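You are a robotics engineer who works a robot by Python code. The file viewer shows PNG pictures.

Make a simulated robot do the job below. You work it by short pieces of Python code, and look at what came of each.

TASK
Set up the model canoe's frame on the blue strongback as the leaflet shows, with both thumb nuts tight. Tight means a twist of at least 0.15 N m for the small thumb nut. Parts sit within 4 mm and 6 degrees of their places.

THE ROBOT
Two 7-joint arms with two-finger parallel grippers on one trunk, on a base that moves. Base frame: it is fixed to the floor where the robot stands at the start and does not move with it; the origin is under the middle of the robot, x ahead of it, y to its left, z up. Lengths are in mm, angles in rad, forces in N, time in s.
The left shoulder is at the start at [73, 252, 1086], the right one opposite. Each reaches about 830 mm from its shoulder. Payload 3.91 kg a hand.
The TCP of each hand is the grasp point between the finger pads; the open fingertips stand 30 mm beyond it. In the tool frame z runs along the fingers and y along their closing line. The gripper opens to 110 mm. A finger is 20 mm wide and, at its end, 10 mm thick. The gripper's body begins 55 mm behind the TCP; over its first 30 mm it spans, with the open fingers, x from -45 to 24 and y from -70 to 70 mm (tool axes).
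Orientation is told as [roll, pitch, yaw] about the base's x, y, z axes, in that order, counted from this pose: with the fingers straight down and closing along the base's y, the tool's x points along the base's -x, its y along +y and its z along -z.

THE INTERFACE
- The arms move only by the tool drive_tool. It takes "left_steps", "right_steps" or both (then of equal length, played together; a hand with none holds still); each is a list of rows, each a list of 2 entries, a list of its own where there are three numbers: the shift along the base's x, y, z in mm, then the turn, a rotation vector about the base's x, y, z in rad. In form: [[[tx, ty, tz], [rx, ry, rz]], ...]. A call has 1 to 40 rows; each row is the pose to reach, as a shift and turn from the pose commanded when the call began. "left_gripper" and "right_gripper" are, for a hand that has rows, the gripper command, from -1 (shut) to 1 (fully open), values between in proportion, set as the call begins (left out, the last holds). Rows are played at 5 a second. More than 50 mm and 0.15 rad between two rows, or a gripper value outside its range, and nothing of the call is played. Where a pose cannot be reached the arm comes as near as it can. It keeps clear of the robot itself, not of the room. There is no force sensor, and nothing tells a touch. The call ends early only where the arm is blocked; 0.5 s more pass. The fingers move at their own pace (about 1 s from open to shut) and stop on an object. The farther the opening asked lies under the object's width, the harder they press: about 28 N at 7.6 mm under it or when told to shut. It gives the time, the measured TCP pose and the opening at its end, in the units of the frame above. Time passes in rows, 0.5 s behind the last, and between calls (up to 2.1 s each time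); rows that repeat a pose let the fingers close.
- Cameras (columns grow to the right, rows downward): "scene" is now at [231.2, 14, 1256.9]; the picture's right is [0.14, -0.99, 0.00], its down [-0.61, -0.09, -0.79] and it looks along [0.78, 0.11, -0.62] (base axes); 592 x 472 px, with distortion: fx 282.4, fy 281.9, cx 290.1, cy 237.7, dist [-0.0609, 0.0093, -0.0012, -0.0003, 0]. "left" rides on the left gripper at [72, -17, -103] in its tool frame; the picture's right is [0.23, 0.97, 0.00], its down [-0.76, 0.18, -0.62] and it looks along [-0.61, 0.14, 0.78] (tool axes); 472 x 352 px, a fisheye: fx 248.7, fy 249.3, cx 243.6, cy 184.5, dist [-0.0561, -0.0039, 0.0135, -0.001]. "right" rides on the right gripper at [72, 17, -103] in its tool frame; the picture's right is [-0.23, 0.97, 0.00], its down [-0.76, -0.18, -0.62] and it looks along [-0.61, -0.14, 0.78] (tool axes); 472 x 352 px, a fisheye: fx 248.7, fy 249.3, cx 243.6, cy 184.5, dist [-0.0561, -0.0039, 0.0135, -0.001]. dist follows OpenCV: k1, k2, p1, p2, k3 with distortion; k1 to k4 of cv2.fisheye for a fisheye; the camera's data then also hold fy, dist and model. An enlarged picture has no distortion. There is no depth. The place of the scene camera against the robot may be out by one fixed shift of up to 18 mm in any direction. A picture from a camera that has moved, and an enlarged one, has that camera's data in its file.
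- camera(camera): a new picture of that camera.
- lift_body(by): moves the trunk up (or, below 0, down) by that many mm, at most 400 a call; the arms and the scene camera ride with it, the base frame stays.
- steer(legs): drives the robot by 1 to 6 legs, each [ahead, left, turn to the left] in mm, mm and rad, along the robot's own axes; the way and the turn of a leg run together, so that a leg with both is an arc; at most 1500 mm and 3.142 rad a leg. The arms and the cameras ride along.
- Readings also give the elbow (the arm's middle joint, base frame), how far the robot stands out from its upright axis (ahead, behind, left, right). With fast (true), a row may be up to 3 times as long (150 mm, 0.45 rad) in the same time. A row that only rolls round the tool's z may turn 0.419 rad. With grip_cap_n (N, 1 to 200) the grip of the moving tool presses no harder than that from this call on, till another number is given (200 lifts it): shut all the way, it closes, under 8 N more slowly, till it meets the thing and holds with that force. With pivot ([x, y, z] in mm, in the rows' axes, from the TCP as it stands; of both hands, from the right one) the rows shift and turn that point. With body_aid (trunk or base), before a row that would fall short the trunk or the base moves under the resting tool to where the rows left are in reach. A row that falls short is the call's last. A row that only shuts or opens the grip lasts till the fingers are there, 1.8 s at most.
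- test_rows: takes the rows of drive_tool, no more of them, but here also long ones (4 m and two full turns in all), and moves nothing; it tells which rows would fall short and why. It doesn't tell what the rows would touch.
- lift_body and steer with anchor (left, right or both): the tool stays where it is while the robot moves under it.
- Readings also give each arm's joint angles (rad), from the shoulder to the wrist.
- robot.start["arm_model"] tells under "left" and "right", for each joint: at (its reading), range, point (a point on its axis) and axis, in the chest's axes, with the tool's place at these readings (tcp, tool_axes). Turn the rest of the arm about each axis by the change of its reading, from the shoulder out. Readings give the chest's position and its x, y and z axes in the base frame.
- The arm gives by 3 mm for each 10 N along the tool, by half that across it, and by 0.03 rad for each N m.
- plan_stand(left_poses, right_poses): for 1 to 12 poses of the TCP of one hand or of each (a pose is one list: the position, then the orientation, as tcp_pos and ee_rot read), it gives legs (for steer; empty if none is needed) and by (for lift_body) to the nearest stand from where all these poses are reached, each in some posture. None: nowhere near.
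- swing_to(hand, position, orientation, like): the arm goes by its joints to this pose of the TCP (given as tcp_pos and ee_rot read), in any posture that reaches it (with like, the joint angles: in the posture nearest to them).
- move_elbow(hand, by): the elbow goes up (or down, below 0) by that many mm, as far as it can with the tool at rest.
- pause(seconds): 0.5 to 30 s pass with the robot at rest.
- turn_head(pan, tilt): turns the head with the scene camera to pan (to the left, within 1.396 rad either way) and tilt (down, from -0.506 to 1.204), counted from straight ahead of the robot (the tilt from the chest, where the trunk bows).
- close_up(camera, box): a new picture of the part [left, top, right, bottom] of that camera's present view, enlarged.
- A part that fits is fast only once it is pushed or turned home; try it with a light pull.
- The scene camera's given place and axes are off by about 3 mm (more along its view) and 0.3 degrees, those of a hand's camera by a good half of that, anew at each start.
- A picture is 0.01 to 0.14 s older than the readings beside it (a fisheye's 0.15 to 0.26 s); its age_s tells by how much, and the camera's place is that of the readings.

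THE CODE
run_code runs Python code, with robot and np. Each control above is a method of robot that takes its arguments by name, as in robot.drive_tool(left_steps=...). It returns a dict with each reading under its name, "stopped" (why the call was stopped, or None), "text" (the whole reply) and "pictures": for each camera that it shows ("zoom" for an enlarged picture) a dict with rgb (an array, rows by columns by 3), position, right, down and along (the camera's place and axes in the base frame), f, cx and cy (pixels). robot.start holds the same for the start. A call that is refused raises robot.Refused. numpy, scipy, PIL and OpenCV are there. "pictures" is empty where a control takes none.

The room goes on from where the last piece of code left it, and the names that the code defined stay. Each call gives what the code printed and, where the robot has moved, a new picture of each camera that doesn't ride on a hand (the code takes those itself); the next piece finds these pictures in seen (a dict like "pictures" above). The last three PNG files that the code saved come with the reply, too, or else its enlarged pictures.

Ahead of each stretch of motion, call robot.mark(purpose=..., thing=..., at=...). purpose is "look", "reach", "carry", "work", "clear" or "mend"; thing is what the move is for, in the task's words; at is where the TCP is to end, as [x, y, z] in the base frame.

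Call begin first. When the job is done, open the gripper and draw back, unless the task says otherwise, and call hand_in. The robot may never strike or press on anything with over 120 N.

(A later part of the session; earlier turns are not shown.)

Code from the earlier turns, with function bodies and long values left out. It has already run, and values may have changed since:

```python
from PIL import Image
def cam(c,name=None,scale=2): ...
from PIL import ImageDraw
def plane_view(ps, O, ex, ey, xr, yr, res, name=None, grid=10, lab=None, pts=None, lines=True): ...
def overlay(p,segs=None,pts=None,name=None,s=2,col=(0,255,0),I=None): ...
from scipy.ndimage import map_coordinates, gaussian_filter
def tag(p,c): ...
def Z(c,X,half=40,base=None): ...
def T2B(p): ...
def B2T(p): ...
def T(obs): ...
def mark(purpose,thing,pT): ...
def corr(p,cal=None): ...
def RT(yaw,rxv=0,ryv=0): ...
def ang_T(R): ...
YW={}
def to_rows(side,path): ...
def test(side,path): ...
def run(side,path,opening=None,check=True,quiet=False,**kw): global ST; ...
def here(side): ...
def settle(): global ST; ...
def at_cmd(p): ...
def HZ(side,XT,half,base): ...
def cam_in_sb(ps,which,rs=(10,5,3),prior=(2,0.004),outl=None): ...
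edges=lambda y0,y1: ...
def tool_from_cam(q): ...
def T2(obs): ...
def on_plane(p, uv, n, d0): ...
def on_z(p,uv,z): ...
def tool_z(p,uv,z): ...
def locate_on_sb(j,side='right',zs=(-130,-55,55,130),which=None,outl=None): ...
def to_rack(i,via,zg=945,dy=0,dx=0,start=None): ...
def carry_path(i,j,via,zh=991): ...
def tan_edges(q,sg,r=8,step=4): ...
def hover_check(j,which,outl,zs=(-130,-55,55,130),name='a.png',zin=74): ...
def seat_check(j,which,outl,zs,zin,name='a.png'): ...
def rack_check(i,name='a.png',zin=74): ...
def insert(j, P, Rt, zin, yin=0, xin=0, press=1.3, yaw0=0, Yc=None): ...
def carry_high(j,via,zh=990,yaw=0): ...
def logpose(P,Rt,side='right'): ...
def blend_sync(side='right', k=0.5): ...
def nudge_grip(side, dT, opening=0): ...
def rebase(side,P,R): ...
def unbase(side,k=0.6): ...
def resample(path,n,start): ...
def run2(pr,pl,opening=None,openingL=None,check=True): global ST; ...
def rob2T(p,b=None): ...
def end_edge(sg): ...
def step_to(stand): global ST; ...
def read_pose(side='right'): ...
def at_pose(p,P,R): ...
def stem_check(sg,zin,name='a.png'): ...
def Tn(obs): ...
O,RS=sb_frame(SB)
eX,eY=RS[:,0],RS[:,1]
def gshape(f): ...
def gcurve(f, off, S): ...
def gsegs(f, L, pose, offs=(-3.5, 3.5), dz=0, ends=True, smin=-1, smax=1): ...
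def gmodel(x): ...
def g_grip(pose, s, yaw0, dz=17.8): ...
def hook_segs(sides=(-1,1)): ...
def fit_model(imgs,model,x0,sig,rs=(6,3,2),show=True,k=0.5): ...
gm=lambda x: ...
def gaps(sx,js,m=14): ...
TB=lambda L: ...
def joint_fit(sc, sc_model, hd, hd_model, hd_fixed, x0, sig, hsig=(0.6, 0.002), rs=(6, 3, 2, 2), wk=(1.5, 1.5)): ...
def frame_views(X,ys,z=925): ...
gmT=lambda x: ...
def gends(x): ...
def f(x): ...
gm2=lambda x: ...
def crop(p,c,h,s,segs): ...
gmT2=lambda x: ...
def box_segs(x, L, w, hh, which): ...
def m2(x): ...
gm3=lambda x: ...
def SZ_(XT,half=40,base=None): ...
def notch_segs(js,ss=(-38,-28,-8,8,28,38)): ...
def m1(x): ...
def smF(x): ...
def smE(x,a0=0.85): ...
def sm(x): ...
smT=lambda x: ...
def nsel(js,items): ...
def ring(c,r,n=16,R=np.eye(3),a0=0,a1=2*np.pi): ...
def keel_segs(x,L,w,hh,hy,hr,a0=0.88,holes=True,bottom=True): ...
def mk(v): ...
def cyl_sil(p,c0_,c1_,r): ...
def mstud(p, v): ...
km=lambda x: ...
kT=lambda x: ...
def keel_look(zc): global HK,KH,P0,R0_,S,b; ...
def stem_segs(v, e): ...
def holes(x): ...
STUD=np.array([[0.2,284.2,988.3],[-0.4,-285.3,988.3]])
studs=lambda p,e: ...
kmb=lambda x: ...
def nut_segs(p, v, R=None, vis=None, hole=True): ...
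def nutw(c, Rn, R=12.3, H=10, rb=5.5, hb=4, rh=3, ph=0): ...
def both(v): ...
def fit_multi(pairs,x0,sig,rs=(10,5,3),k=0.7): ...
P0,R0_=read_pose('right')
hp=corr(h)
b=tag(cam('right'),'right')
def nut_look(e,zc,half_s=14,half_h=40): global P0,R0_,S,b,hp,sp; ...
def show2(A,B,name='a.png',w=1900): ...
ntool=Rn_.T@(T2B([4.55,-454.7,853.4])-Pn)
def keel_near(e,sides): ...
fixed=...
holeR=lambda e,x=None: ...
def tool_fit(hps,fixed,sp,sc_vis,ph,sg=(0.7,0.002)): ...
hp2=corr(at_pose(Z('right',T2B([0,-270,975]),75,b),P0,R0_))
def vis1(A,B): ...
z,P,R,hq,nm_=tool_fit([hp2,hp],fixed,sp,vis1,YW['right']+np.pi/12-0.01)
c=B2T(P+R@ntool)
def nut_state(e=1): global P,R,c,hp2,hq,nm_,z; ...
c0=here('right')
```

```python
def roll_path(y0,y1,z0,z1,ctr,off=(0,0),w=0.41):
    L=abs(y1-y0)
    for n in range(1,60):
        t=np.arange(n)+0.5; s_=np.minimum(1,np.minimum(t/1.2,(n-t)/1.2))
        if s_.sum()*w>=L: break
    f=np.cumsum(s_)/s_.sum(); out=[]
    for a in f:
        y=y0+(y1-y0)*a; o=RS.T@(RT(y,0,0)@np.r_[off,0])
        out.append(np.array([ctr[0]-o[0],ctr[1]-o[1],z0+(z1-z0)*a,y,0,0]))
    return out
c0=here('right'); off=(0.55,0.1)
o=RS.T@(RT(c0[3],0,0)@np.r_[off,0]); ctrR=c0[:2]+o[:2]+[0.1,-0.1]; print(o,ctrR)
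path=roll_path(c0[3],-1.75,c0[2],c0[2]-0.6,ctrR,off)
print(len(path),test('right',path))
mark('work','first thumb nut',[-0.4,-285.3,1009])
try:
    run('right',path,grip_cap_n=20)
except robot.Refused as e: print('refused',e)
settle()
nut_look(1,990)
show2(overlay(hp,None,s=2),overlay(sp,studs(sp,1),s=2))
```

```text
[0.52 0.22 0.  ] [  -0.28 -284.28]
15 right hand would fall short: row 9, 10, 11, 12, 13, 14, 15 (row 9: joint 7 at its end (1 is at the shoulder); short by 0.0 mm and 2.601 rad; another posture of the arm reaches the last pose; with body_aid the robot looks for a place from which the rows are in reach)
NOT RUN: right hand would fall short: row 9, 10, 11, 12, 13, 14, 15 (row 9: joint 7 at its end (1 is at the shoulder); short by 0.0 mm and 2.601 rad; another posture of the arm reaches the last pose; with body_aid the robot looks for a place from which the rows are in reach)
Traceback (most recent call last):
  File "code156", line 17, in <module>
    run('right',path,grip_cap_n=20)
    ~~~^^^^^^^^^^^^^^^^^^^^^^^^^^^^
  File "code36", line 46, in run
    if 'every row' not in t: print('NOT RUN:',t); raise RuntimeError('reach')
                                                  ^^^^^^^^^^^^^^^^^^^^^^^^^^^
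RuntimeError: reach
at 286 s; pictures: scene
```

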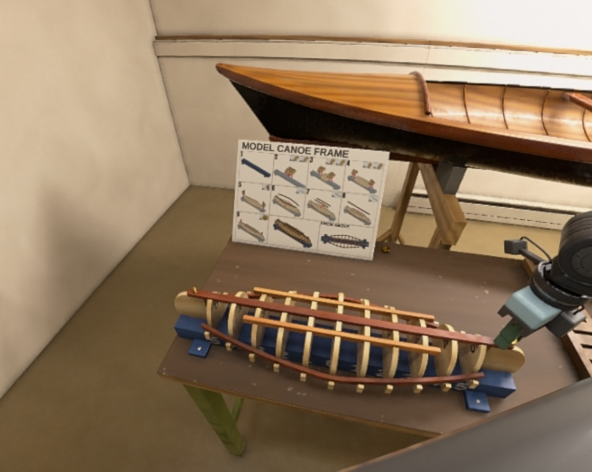

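```python
_to_rows_old=to_rows
def to_rows(side,path):
    rows=_to_rows_old(side,path); y0=YW[side]
    for r,p in zip(rows,path):
        d=p[3]-y0; v=np.array(r[1],float)
        if abs(d)>2.5:
            a=np.linalg.norm(v)
            if a>1e-9:
                alt=v/a*(a-2*np.pi)
                if abs(alt[2]-d)<abs(v[2]-d): r[1]=[float(t) for t in alt]
    return rows
print(np.round([r[1] for r in to_rows('right',path)],3)[:,2]); print(test('right',path))
```

```text
[-0.17 -0.56 -0.96 -1.35 -1.75 -2.14 -2.54 -2.93 -3.33 -3.72 -4.12 -4.51 -4.91 -5.3  -5.47]
every row is in reach
at 286 s; pictures: scene
```

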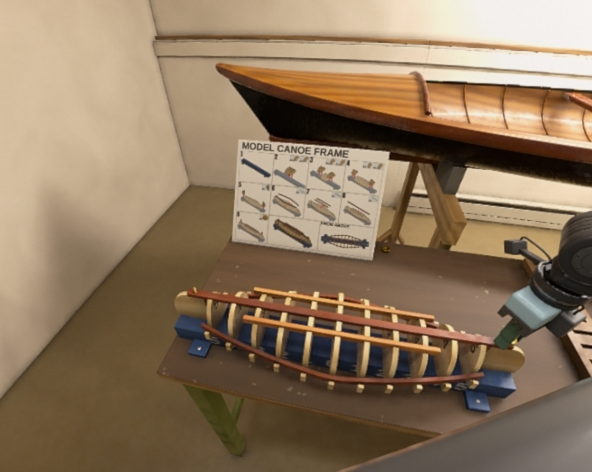

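```python
mark('work','first thumb nut',[-0.4,-285.3,1009])
try:
    run('right',path,grip_cap_n=20)
    settle()
    nut_look(1,990)
    show2(overlay(hp,None,s=2),overlay(sp,studs(sp,1),s=2))
except robot.Refused as e: print('refused',e)
```

```text
t 289.7 stopped None | tcp [  -0.37 -285.53 1010.4 ] open 22.8 | q [ 1.56  1.74 -1.58  2.34  1.46 -1.41  2.8 ] elbow [-177. -535. 1253.] chest z 1251.8
read [  -0.84 -285.34 1009.71] err mrad [5.83 1.64 2.72] cmd [  -0.48 -284.81 1009.     -1.75]
at 290 s; pictures: scene, a.png
```

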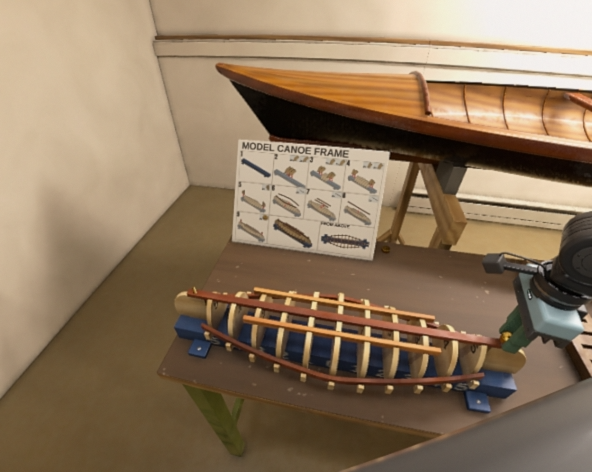

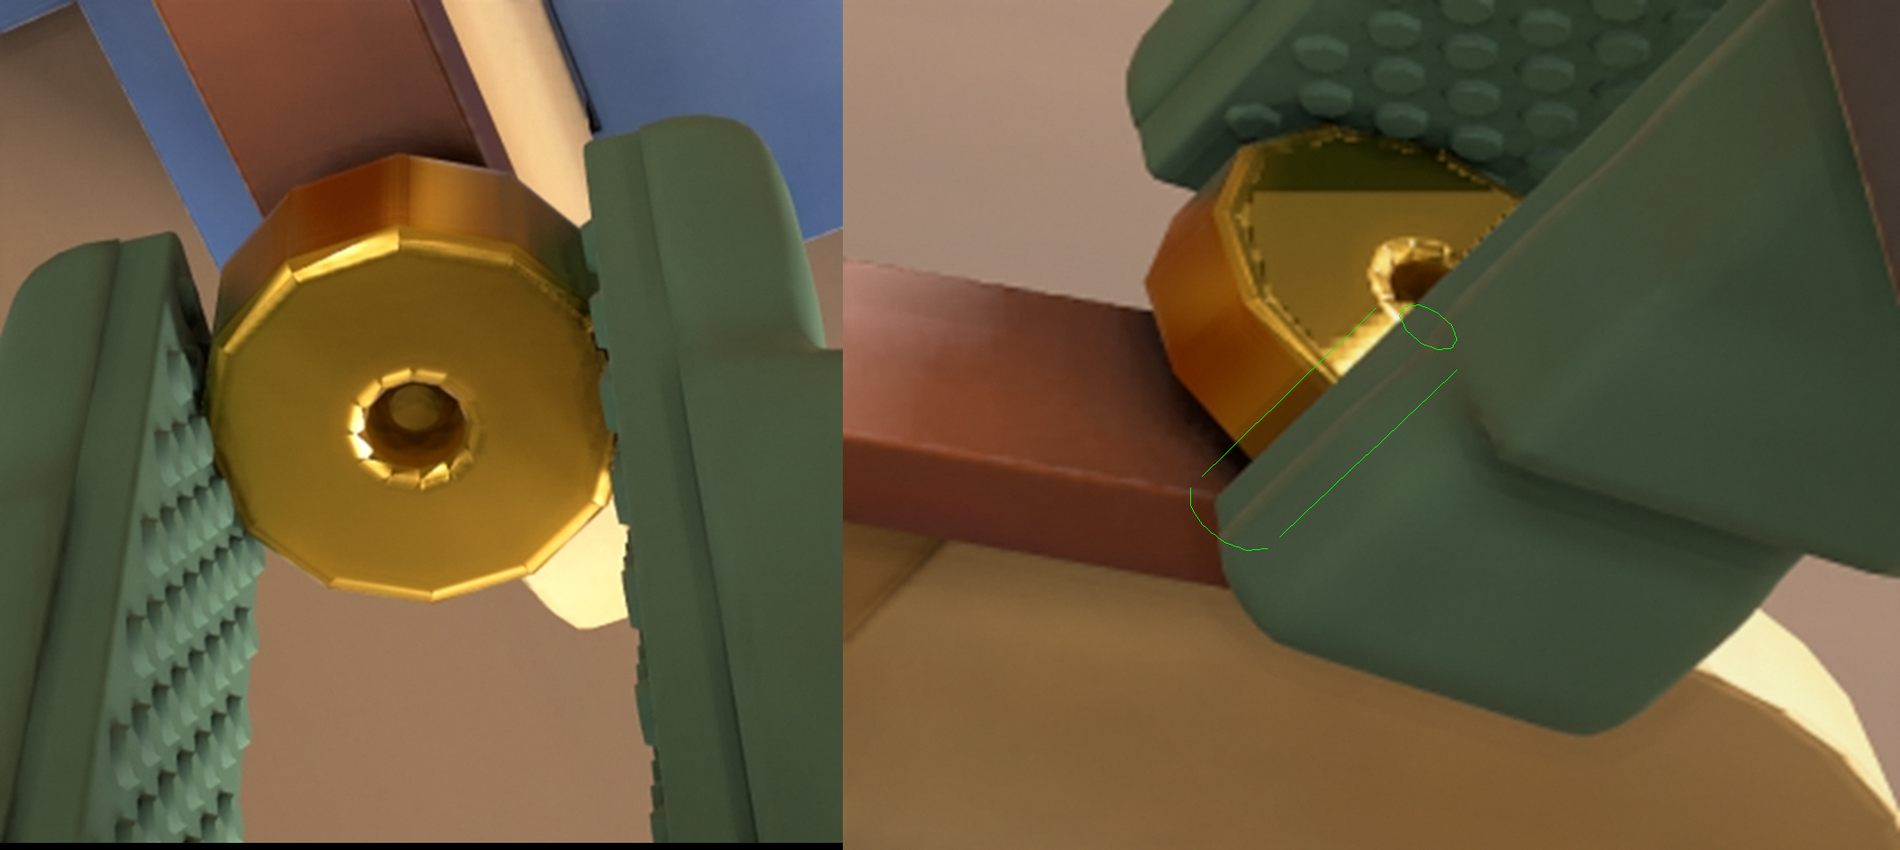

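```python
def tool_view(p,P,R,zpl=18.4,half=7,res=0.02):
    # the plane of the nut's top in tool axes; picture up = tool +x
    return plane_view(p,P+R@[0,0,zpl],R@[0,1,0],R@[1,0,0],(-half,half),(-half,half),res)
Pq,Rq=P,R
A=tool_view(hq[1],P,R); hz=corr(at_pose(Z('right',P0+R0_@ntool,20,b),P0,R0_)); B=tool_view(hz,P0,R0_)
def gam(a): return (np.clip(a/255.*1.6,0,1)**0.6*255).astype(np.uint8)
I=Image.fromarray(np.hstack([gam(A),gam(B)])); d=ImageDraw.Draw(I,'RGBA')
for k in range(0,1400,50): d.line([(k,0),(k,700)],fill=(0,255,255,60))
for k in range(0,700,50): d.line([(0,k),(1400,k)],fill=(0,255,255,60))
I.save('a.png')
```

```text
at 290 s; pictures: a.png
```

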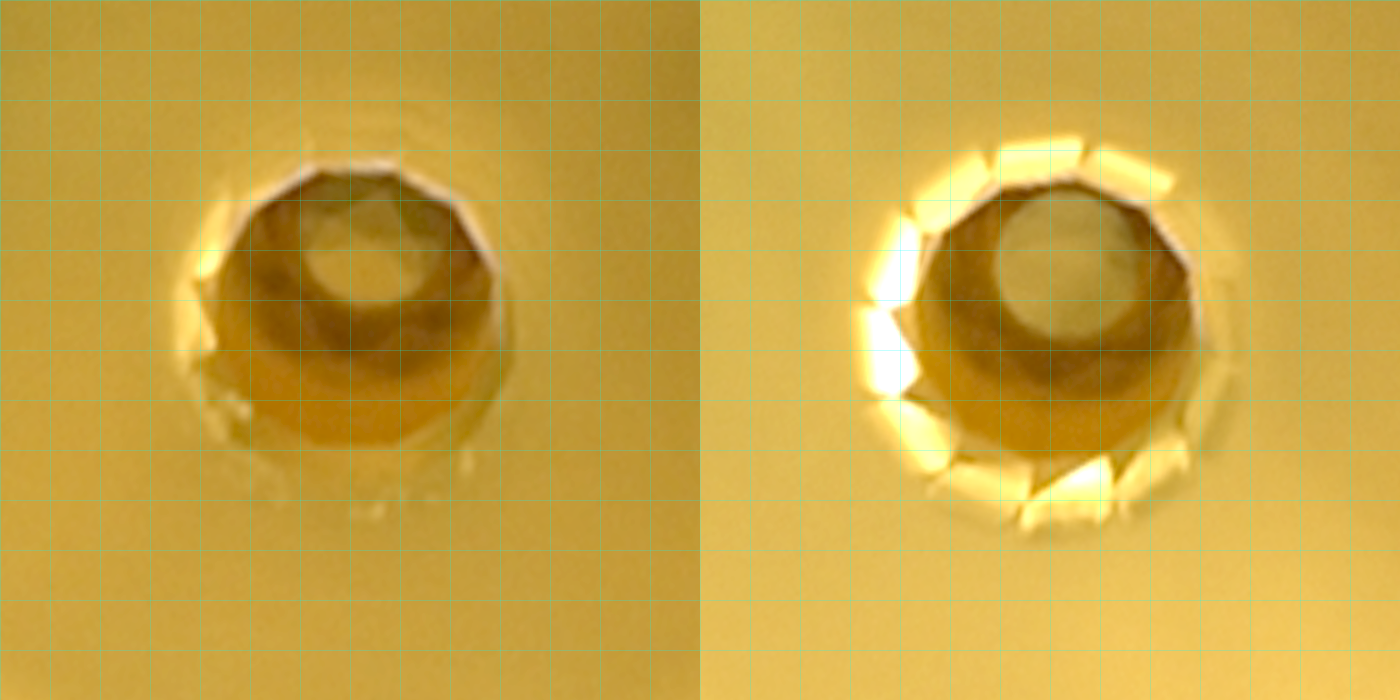

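```python
ctrR=np.array([-0.2,-284.7])
def wind_back(ctr,y1,z1,thing):
    c0=here('right'); mark('reach',thing,[ctr[0],ctr[1],z1])
    p=roll_path(c0[3],y1,c0[2],z1,ctr)
    run('right',[c0]+p,opening=30)
def turn(ctr,y1,z1,thing,cap=20,w=0.41):
    c0=here('right'); mark('work',thing,[ctr[0],ctr[1],z1])
    run('right',[c0]+roll_path(c0[3],y1,c0[2],z1,ctr,w=w),opening=0,grip_cap_n=cap)
def hole_look(zpl=18.4,name='a.png',half=16):
    global b,P0,R0_,hz
    b=tag(cam('right'),'right'); P0,R0_=read_pose('right'); a=np.array(ang_T(R0_)); a[0]=(a[0]-YW['right']+np.pi)%(2*np.pi)-np.pi
    print('read',B2T(P0),'err mrad',a*1000,'cmd',here('right')[:4])
    hz=corr(at_pose(Z('right',P0+R0_@[0,0,zpl+2],36,b),P0,R0_)); B=gam(tool_view(hz,P0,R0_,zpl,half,half/400))
    I=Image.fromarray(B); d=ImageDraw.Draw(I,'RGBA'); st=400/half
    for k in range(-half,half+1): 
        al=140 if k==0 else (70 if k%5==0 else 25)
        d.line([(400+k*st,0),(400+k*st,800)],fill=(0,255,255,al)); d.line([(0,400+k*st),(800,400+k*st)],fill=(0,255,255,al))
    if name: I.save(name)
    return I
I0=hole_look(name=None)
wind_back(ctrR,3.58,1009.0,'first thumb nut')
I1=hole_look(name=None); show2(I0,I1,w=1600)
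```

```text
read [  -0.84 -285.34 1009.71] err mrad [5.83 1.64 2.72] cmd [  -0.48 -284.81 1009.     -1.75]
t 294.0 stopped None | tcp [  -0.37 -285.53 1010.1 ] open 29.7 | q [ 1.5   1.75 -1.5   2.34  1.47 -1.4  -2.53] elbow [-175. -531. 1255.] chest z 1248.5
read [  -0.73 -285.65 1010.59] err mrad [ 5.15 -1.56  1.04] cmd [  -0.2  -284.7  1009.      3.58]
at 294 s; pictures: scene, a.png
```

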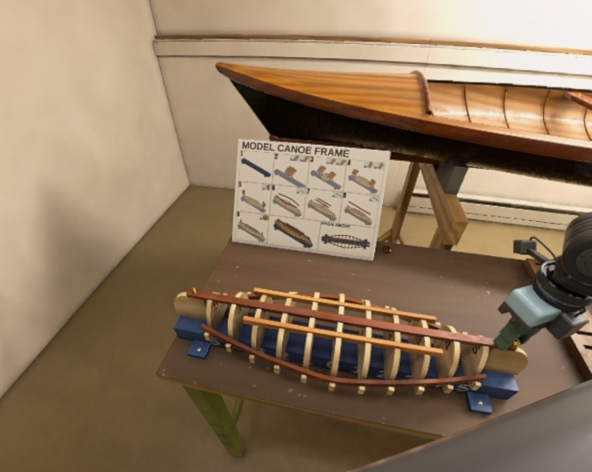

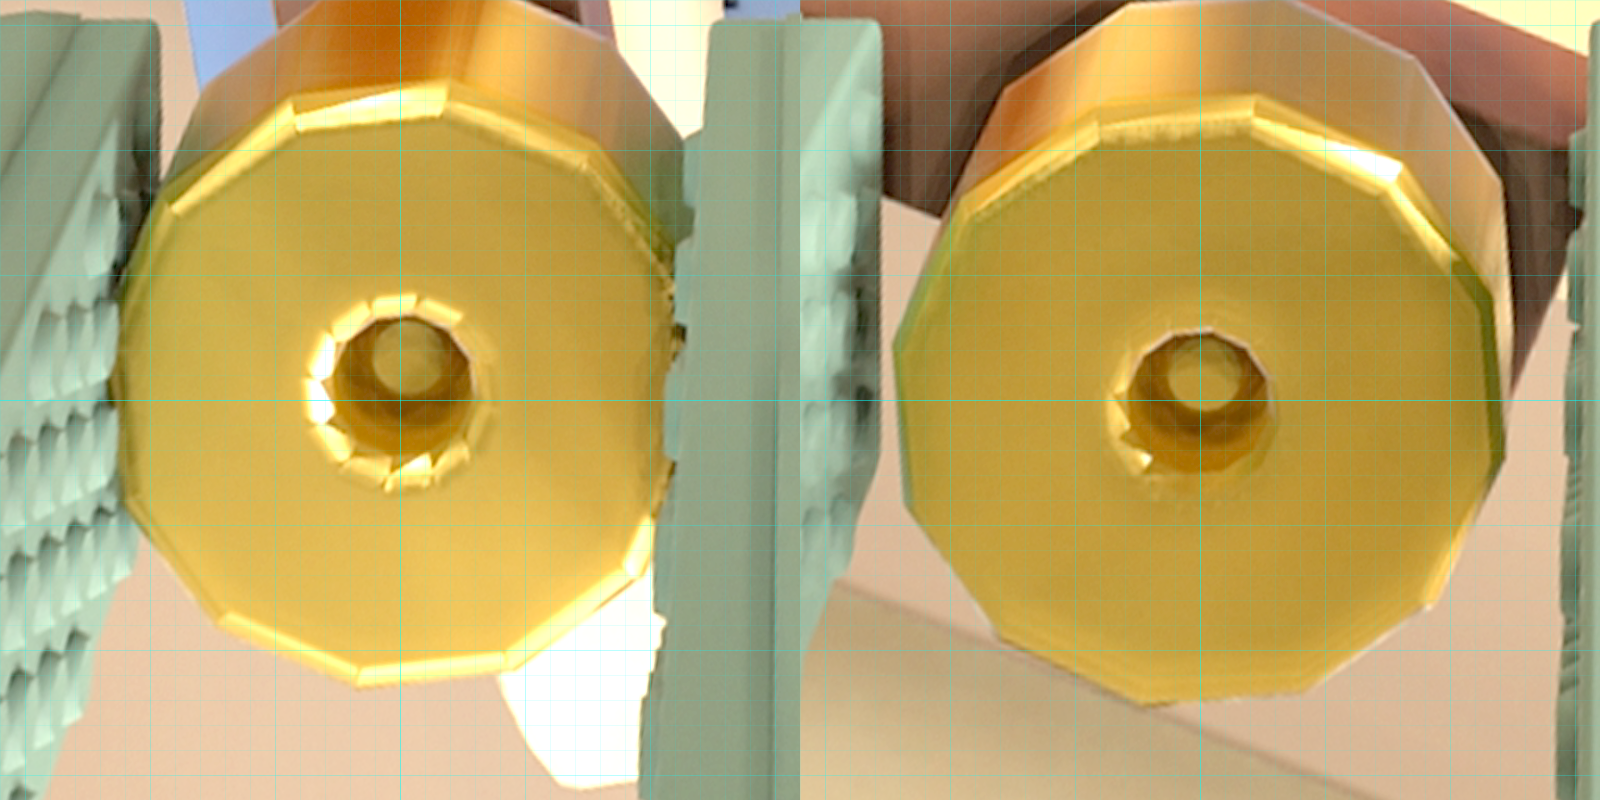

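```python
turn(ctrR,-1.85,1008.3,'first thumb nut')
I0=hole_look(name=None)
wind_back(ctrR,3.88,1008.3,'first thumb nut')
I1=hole_look(name=None)
turn(ctrR,-1.85,1007.55,'first thumb nut')
I2=hole_look(name=None)
W_=Image.new('RGB',(2400,800))
for k,i in enumerate((I0,I1,I2)): W_.paste(i,(800*k,0))
W_.resize((1920,640),Image.LANCZOS).save('a.png')
```

```text
t 298.0 stopped None | tcp [  -0.18 -285.07 1007.9 ] open 23.2 | q [ 1.52  1.75 -1.53  2.34  1.46 -1.4   2.9 ] elbow [-175. -531. 1255.] chest z 1251.4
read [  -0.15 -284.96 1008.36] err mrad [1.68 1.14 3.56] cmd [  -0.2  -284.7  1008.3    -1.85]
t 302.1 stopped None | tcp [  -0.67 -285.2  1007.8 ] open 30.3 | q [ 1.44  1.75 -1.46  2.34  1.47 -1.39 -2.83] elbow [-175. -534. 1257.] chest z 1251.3
read [  -0.73 -285.07 1007.8 ] err mrad [10.02 -0.38  1.29] cmd [  -0.2  -284.7  1008.3     3.88]
t 306.2 stopped None | tcp [  -0.37 -283.7  1008.9 ] open 22.6 | q [ 1.54  1.75 -1.54  2.34  1.46 -1.41  2.9 ] elbow [-176. -534. 1253.] chest z 1249.0
read [  -0.52 -284.51 1008.75] err mrad [ 1.35 -2.76  2.07] cmd [  -0.2  -284.7  1007.55   -1.85]
at 306 s; pictures: scene, a.png
```

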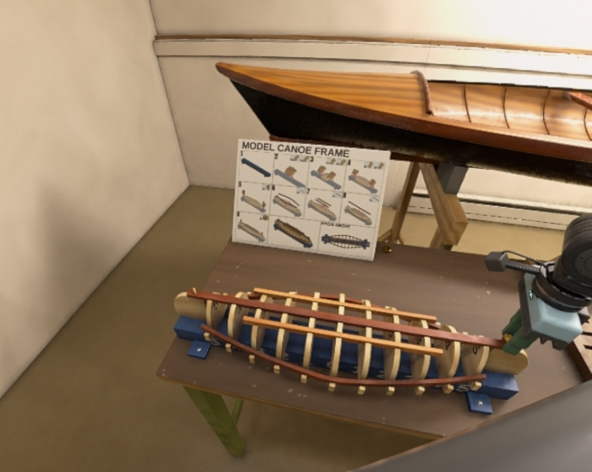

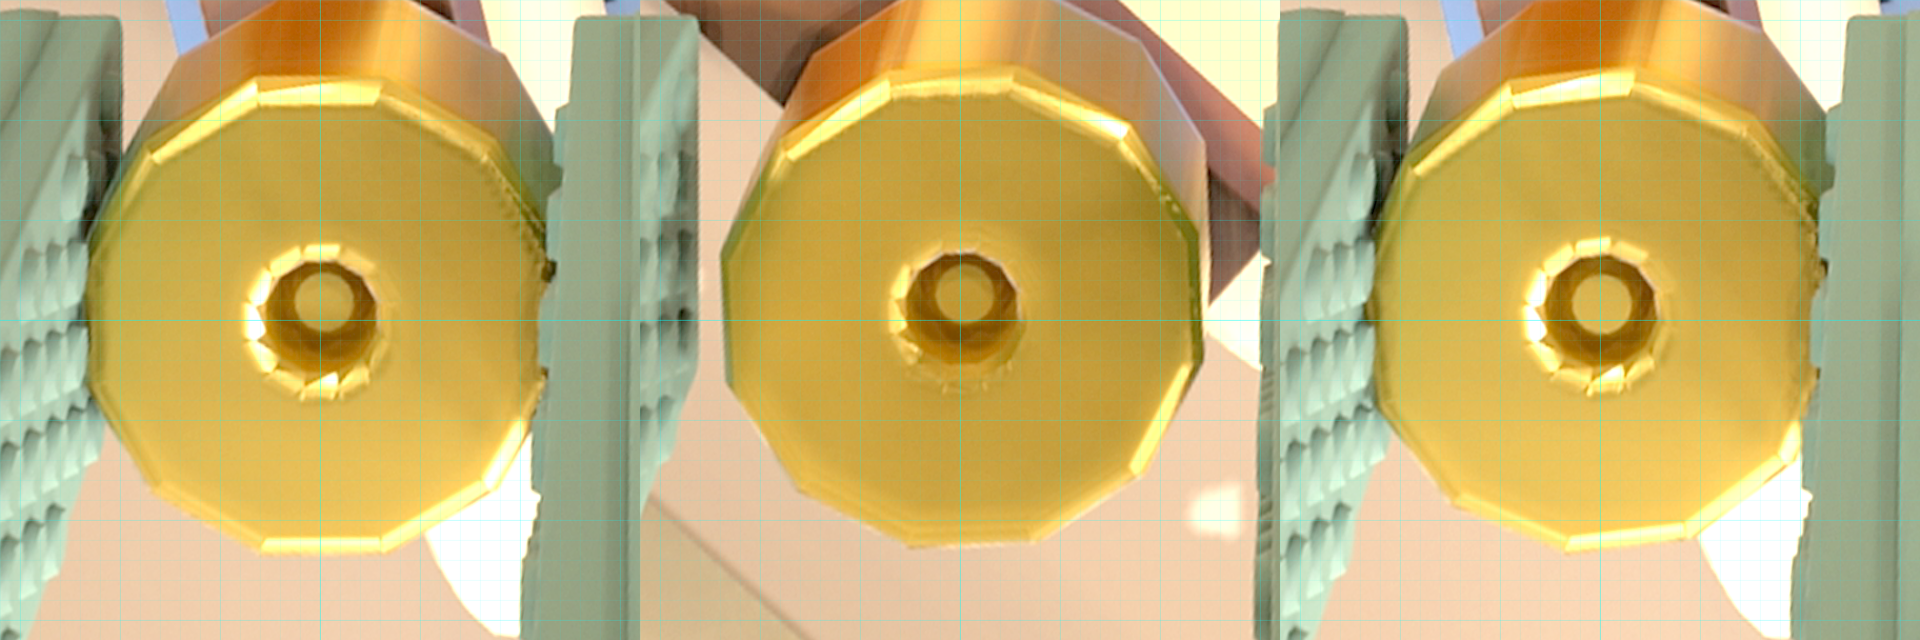

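```python
wind_back(ctrR,3.88,1007.4,'first thumb nut')
I1=hole_look(name=None)
turn(ctrR,-1.85,1006.7,'first thumb nut')
I2=hole_look(name=None)
show2(I1,I2,w=1600)
S=tag(cam('scene'),'scene'); sp=SZ_([0,-283,982],14); overlay(sp,None,name='b.png')
```

```text
t 310.4 stopped None | tcp [   0.03 -283.76 1008.9 ] open 29.5 | q [ 1.51  1.74 -1.54  2.33  1.45 -1.39 -2.83] elbow [-178. -530. 1258.] chest z 1251.6
read [  -0.45 -285.01 1008.32] err mrad [ 4.92  0.46 -0.76] cmd [  -0.2  -284.7  1007.4     3.88]
t 314.5 stopped None | tcp [  -0.39 -285.85 1007.  ] open 23.5 | q [ 1.58  1.74 -1.6   2.33  1.45 -1.4   2.9 ] elbow [-174. -535. 1252.] chest z 1251.3
read [  -0.38 -285.41 1007.26] err mrad [1.63 2.2  2.45] cmd [  -0.2  -284.7  1006.7    -1.85]
at 314 s; pictures: scene, a.png, b.png
```

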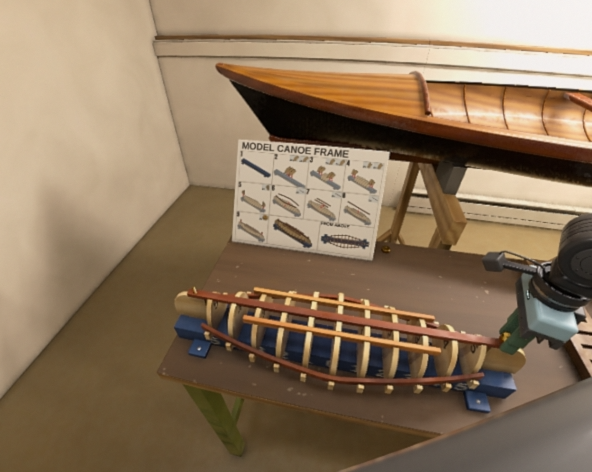

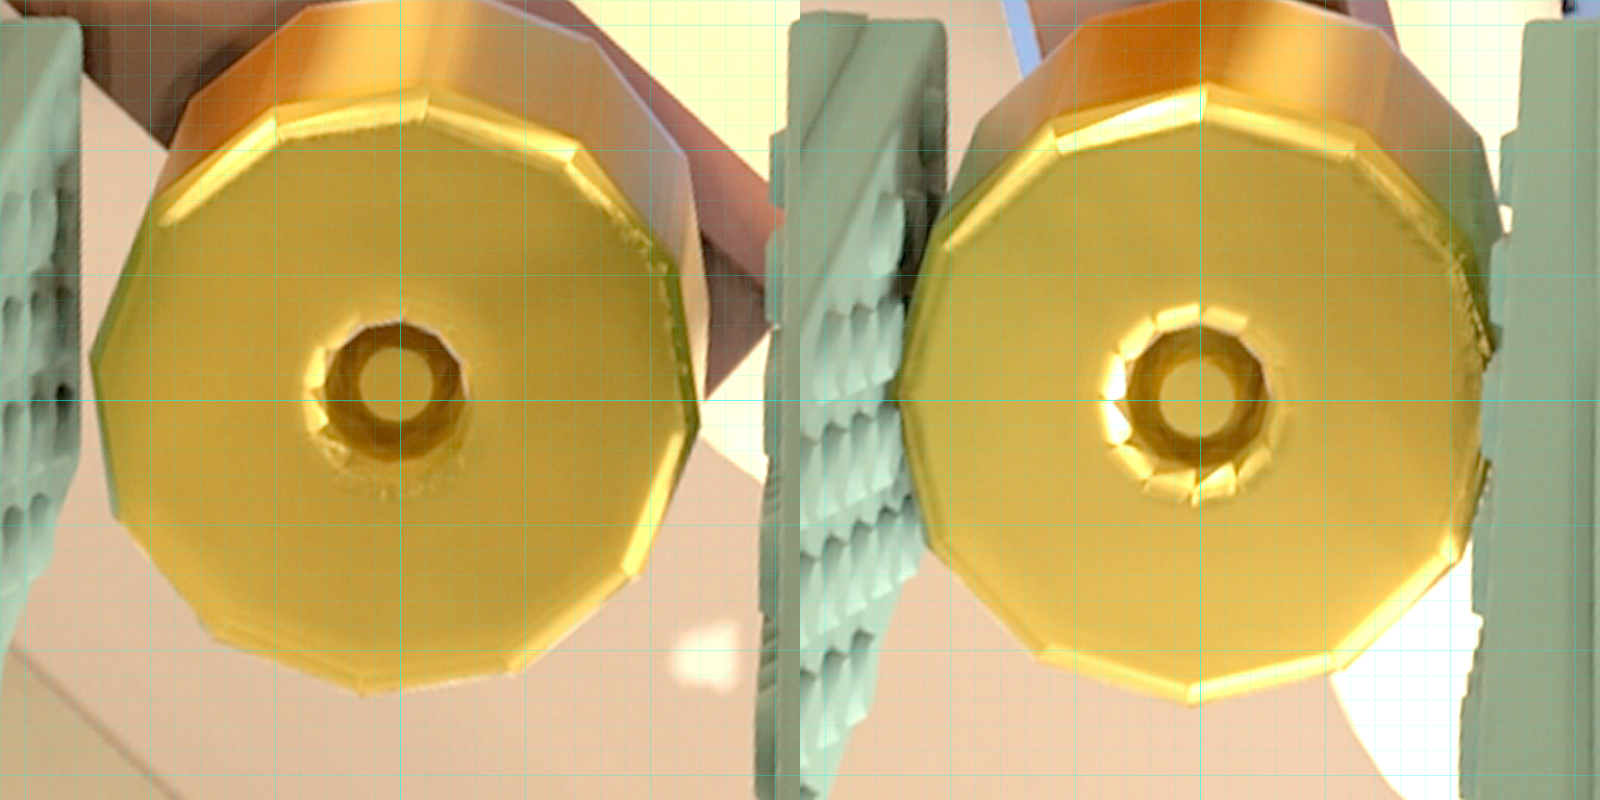

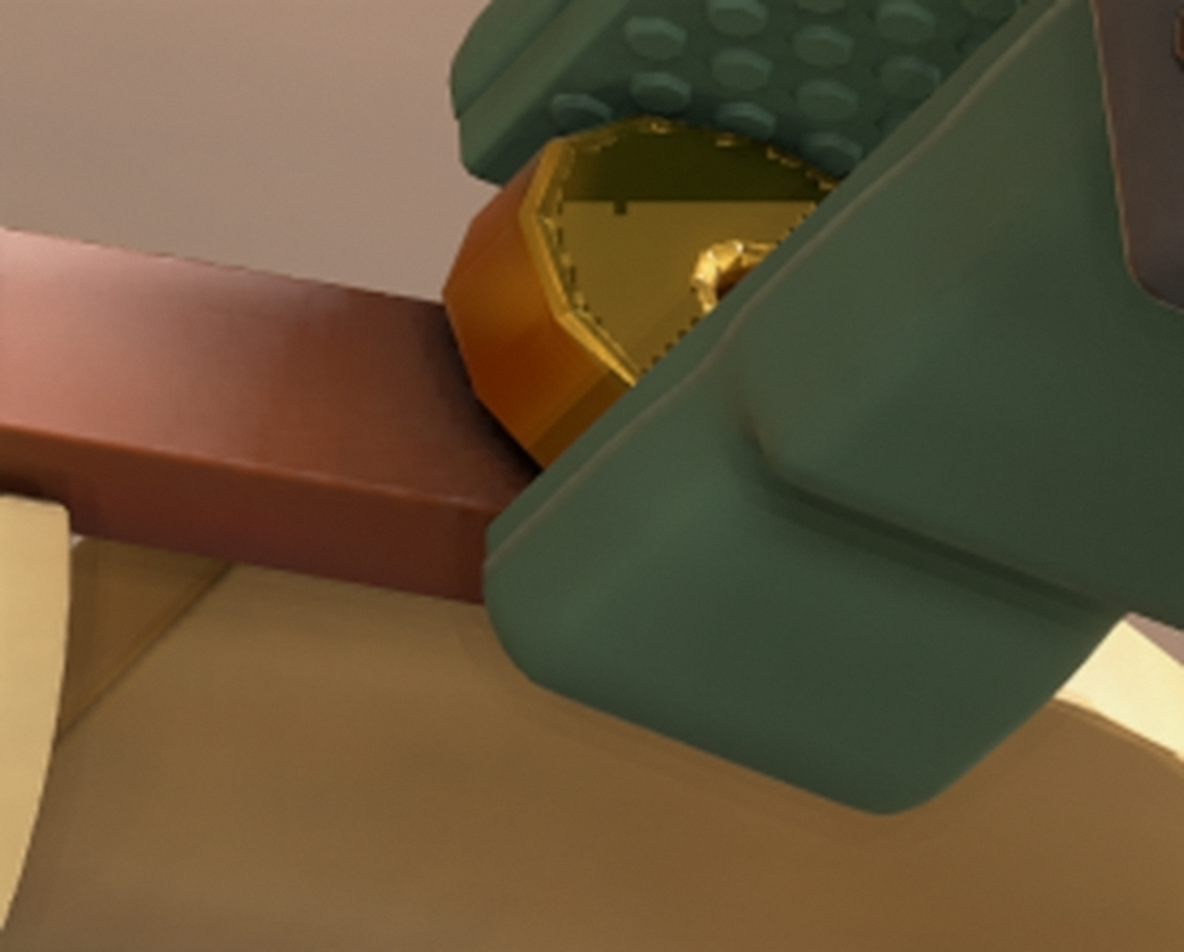

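```python
wind_back(ctrR,3.63,1006.7,'first thumb nut')
I1=hole_look(name=None)
turn(ctrR,3.63-2.618,1006.35,'first thumb nut')
I2=hole_look(name=None)
show2(I1,I2,w=1600)
```

```text
t 318.3 stopped None | tcp [  -0.61 -285.33 1007.4 ] open 30.6 | q [ 1.45  1.75 -1.47  2.34  1.46 -1.38 -2.58] elbow [-177. -534. 1256.] chest z 1249.4
read [  -0.56 -285.5  1007.56] err mrad [11.9  -1.14 -1.62] cmd [  -0.2  -284.7  1006.7     3.63]
t 320.7 stopped None | tcp [   0.07 -285.5  1006.9 ] open 22.7 | q [ 1.55  1.73 -1.58  2.33  1.45 -1.41  0.04] elbow [-173. -534. 1253.] chest z 1252.1
read [  -0.13 -285.58 1006.89] err mrad [ 6.11 -4.56  4.07] cmd [  -0.2  -284.7  1006.35    1.01]
at 321 s; pictures: scene, a.png
```

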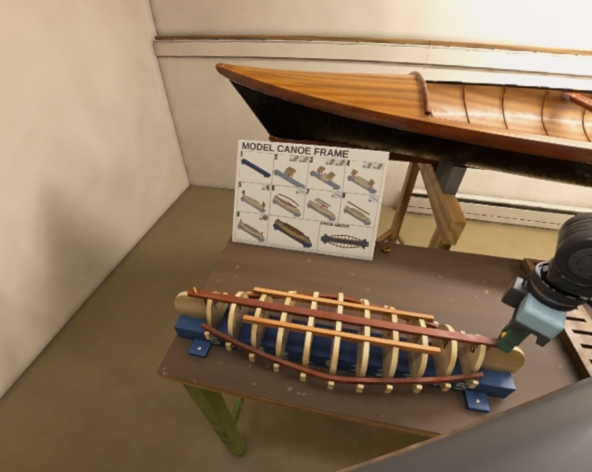

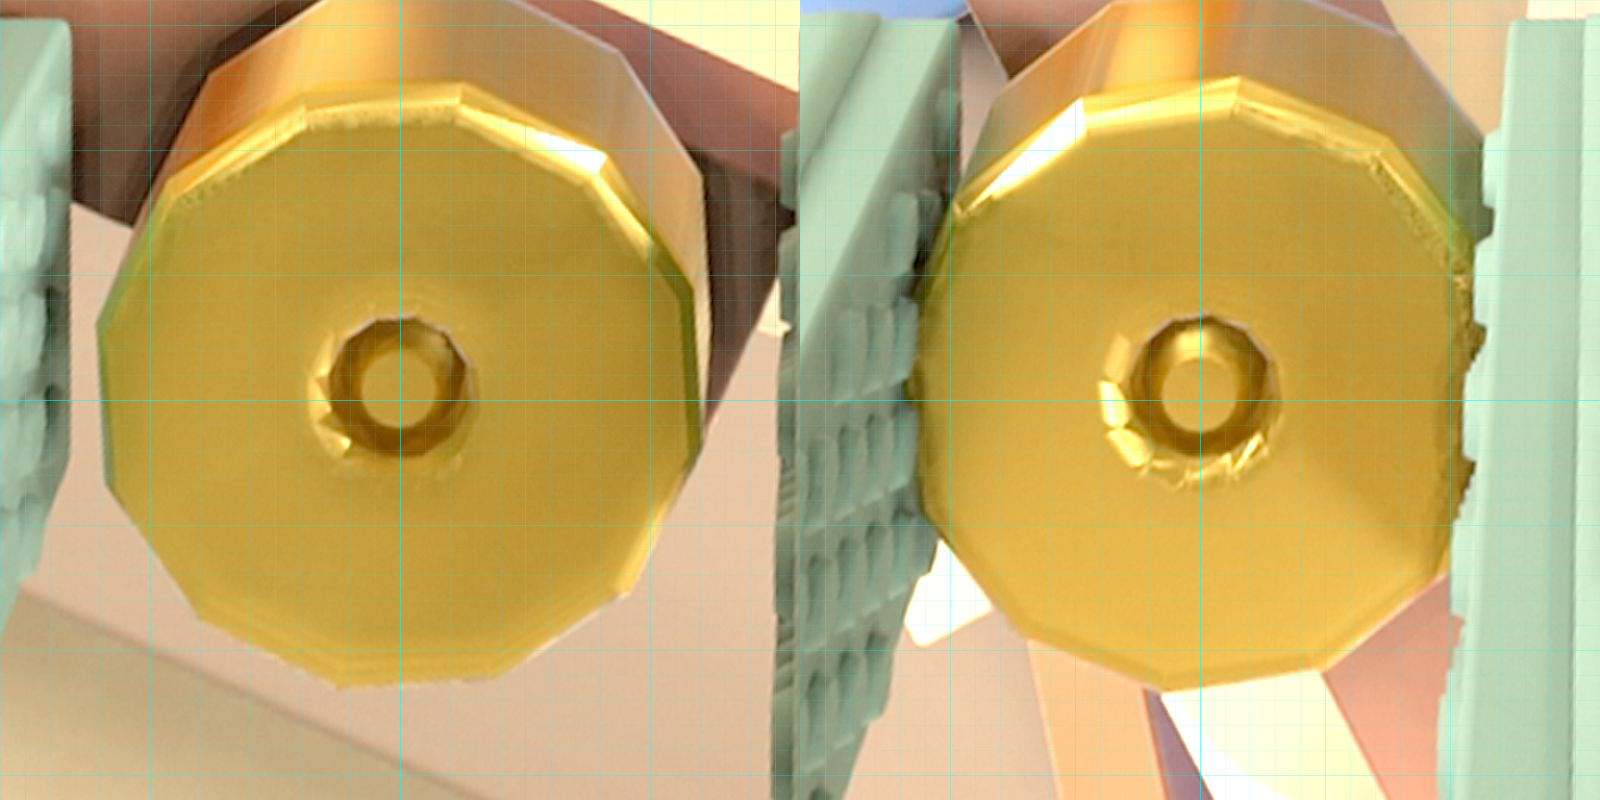

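```python
def turn_on(ctr,y1,z1,thing,w=0.41):
    c0=here('right'); mark('work',thing,[ctr[0],ctr[1],z1])
    run('right',roll_path(c0[3],y1,c0[2],z1,ctr,w=w))
turn_on(ctrR,here('right')[3]-1.309,1006.2,'first thumb nut')
I3=hole_look(name=None)
show2(I2,I3,w=1600)
```

```text
t 322.0 stopped None | tcp [  -0.17 -285.83 1006.9 ] open 23.4 | q [ 1.56  1.73 -1.6   2.33  1.45 -1.4   1.34] elbow [-175. -533. 1254.] chest z 1252.9
read [  -0.76 -285.75 1006.57] err mrad [11.8  -2.33  1.47] cmd [  -0.2 -284.7 1006.2   -0.3]
at 322 s; pictures: scene, a.png
```

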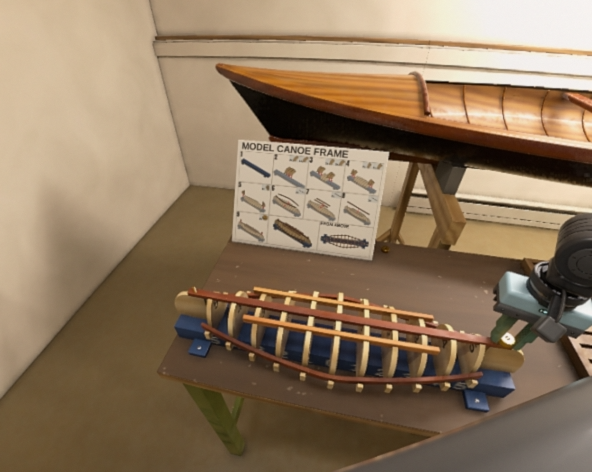

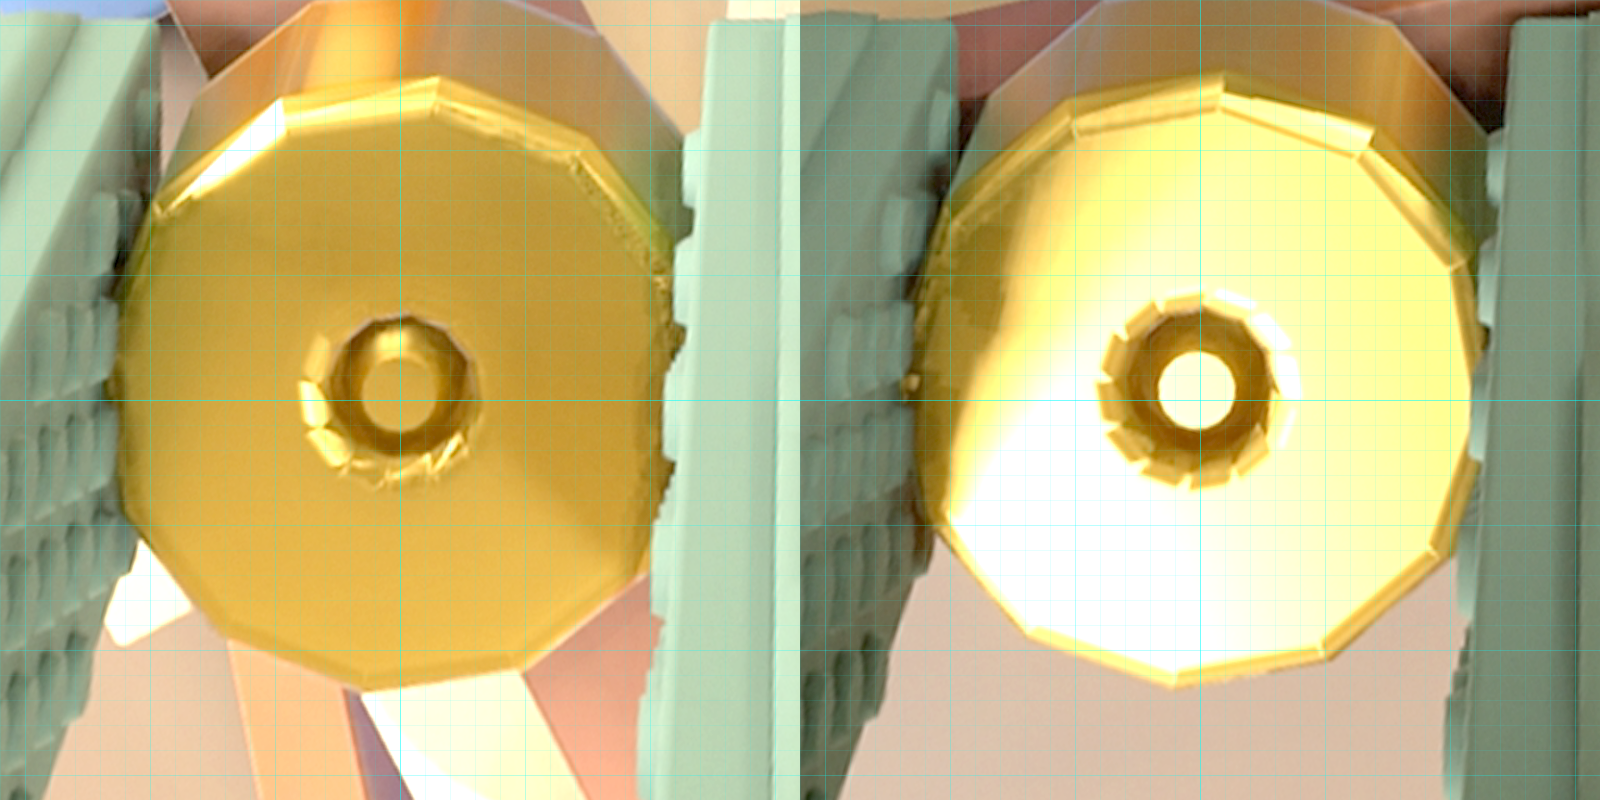

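```python
turn_on(ctrR,here('right')[3]-0.349,1006.2,'first thumb nut',w=0.2)
I4=hole_look(name=None)
show2(I3,I4,w=1600)
S=tag(cam('scene'),'scene'); sp=SZ_([0,-283,982],14); overlay(sp,None,name='b.png')
```

```text
t 323.0 stopped None | tcp [  -0.26 -285.8  1006.9 ] open 24.2 | q [ 1.55  1.74 -1.58  2.33  1.45 -1.4   1.69] elbow [-177. -532. 1255.] chest z 1252.8
read [  -0.28 -285.84 1006.72] err mrad [6.91 1.03 1.94] cmd [  -0.2  -284.7  1006.2    -0.65]
at 323 s; pictures: scene, a.png, b.png
```

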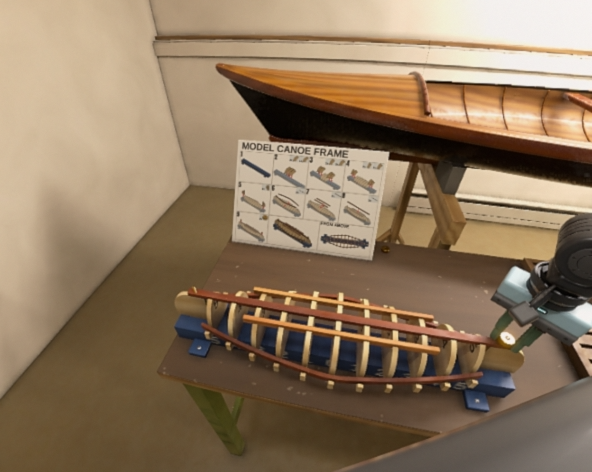

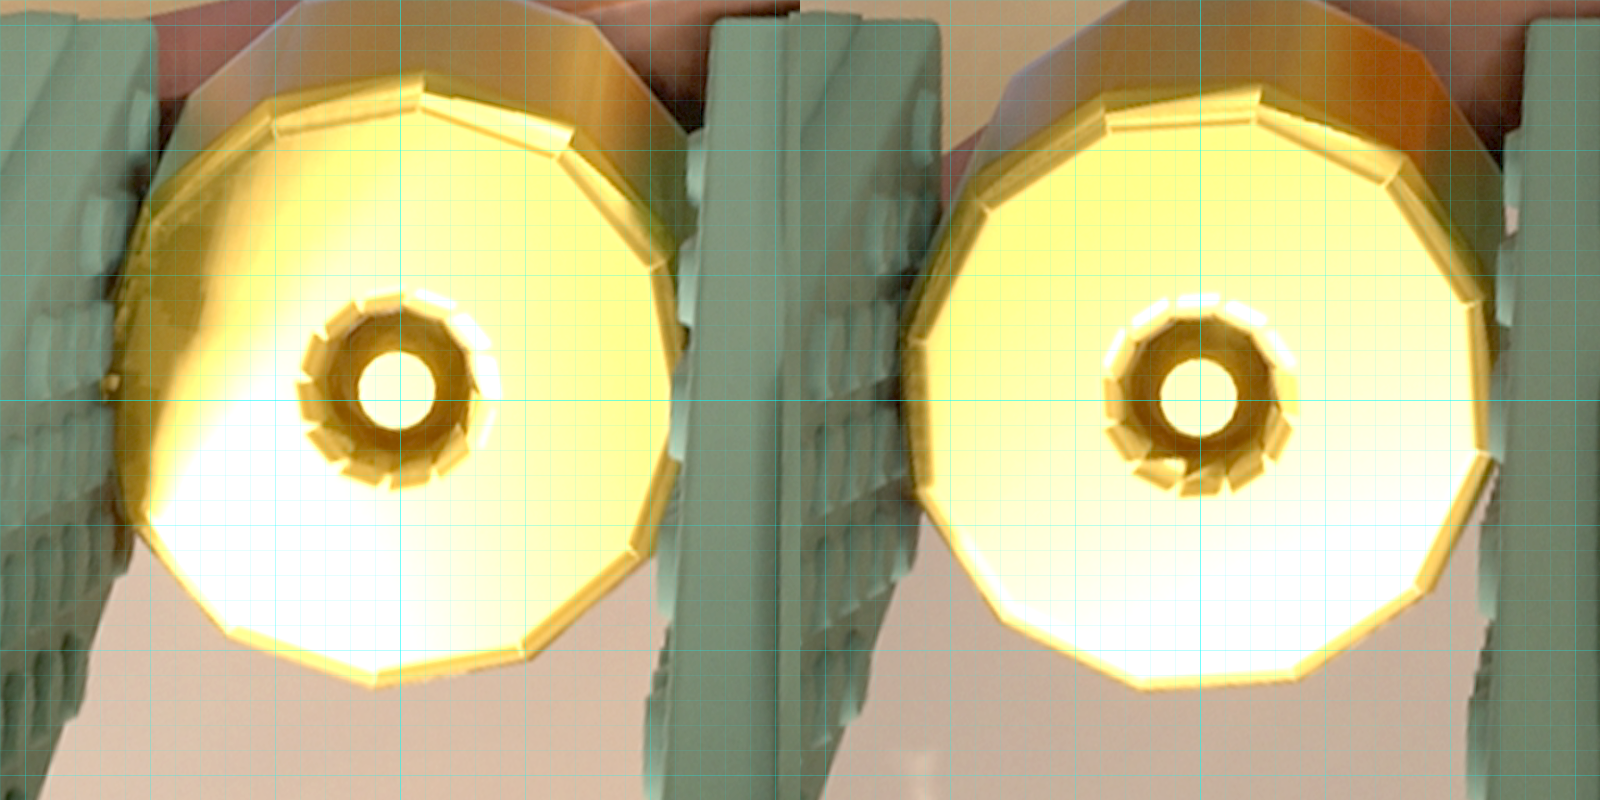

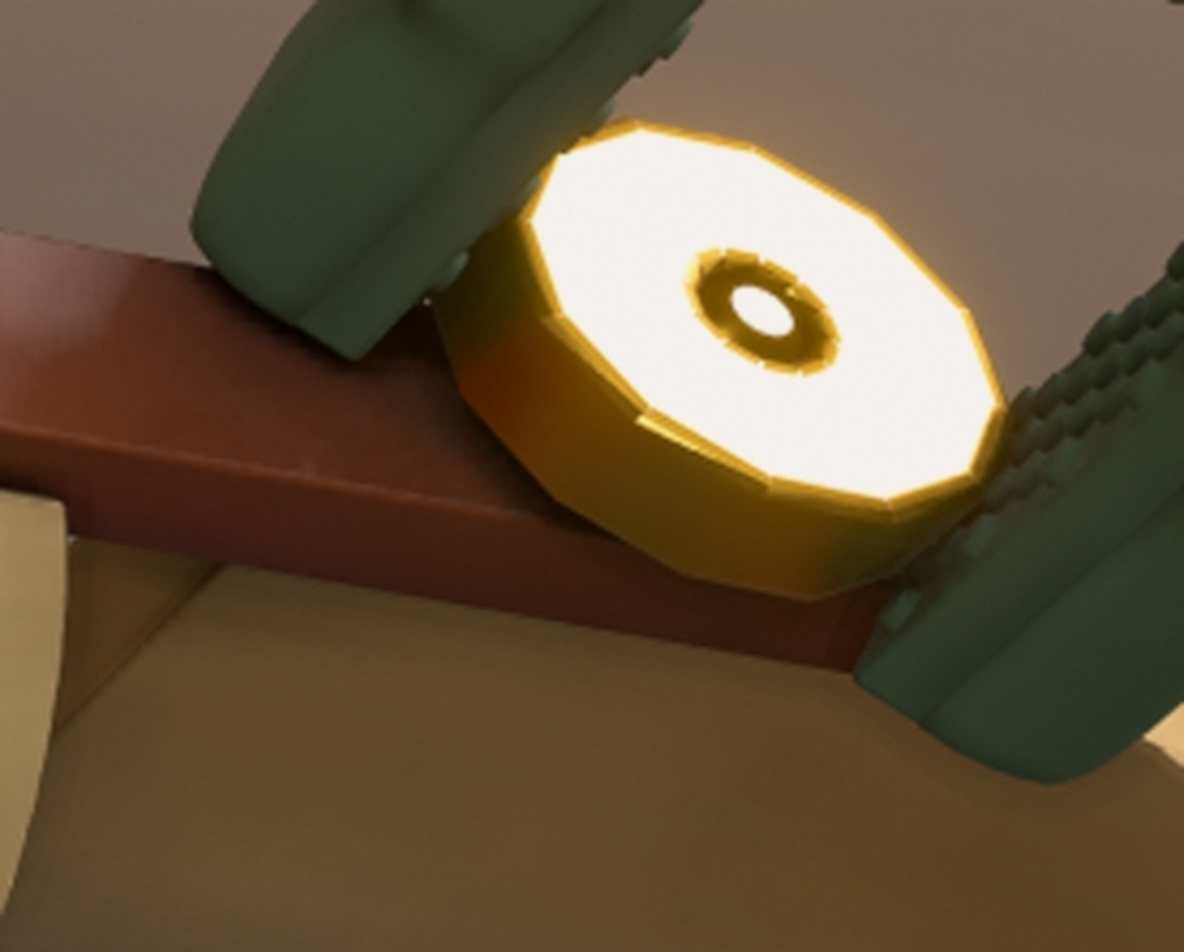

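```python
def nut_phase(I_src=None,zpl=18.4):
    # phase of the twelve corners in the tool frame (deg, clockwise from tool +x as seen from above) and in the room
    img=tool_view(hz,P0,R0_,zpl,16,0.04).astype(np.float32); g=gaussian_filter(img,(1,1,0))
    return img
def scene_phase(sp,e):
    A=plane_view(sp,T2B([STUD[e][0],STUD[e][1],988.4]),-eY,eX,(-16,16),(-16,16),0.04); return A
SP0=scene_phase(sp,1)
c0=here('right'); mark('work','first thumb nut',c0[:3])
run('right',[c0,c0]+roll_path(c0[3],c0[3]-0.6,c0[2],c0[2],ctrR,w=0.12),opening=0,grip_cap_n=200)
I5=hole_look(name=None)
show2(I4,I5,w=1600)
S=tag(cam('scene'),'scene'); sp=SZ_([0,-283,982],14); SP1=scene_phase(sp,1)
Image.fromarray(np.hstack([SP0,SP1])).save('b.png')
```

```text
t 325.2 stopped None | tcp [  -0.71 -285.83 1006.2 ] open 23.0 | q [ 1.52  1.74 -1.56  2.33  1.45 -1.39  2.28] elbow [-178. -531. 1256.] chest z 1252.8
read [  -0.3  -285.86 1006.43] err mrad [15.19  3.52  2.47] cmd [  -0.2  -284.7  1006.2    -1.25]
at 325 s; pictures: scene, a.png, b.png
```

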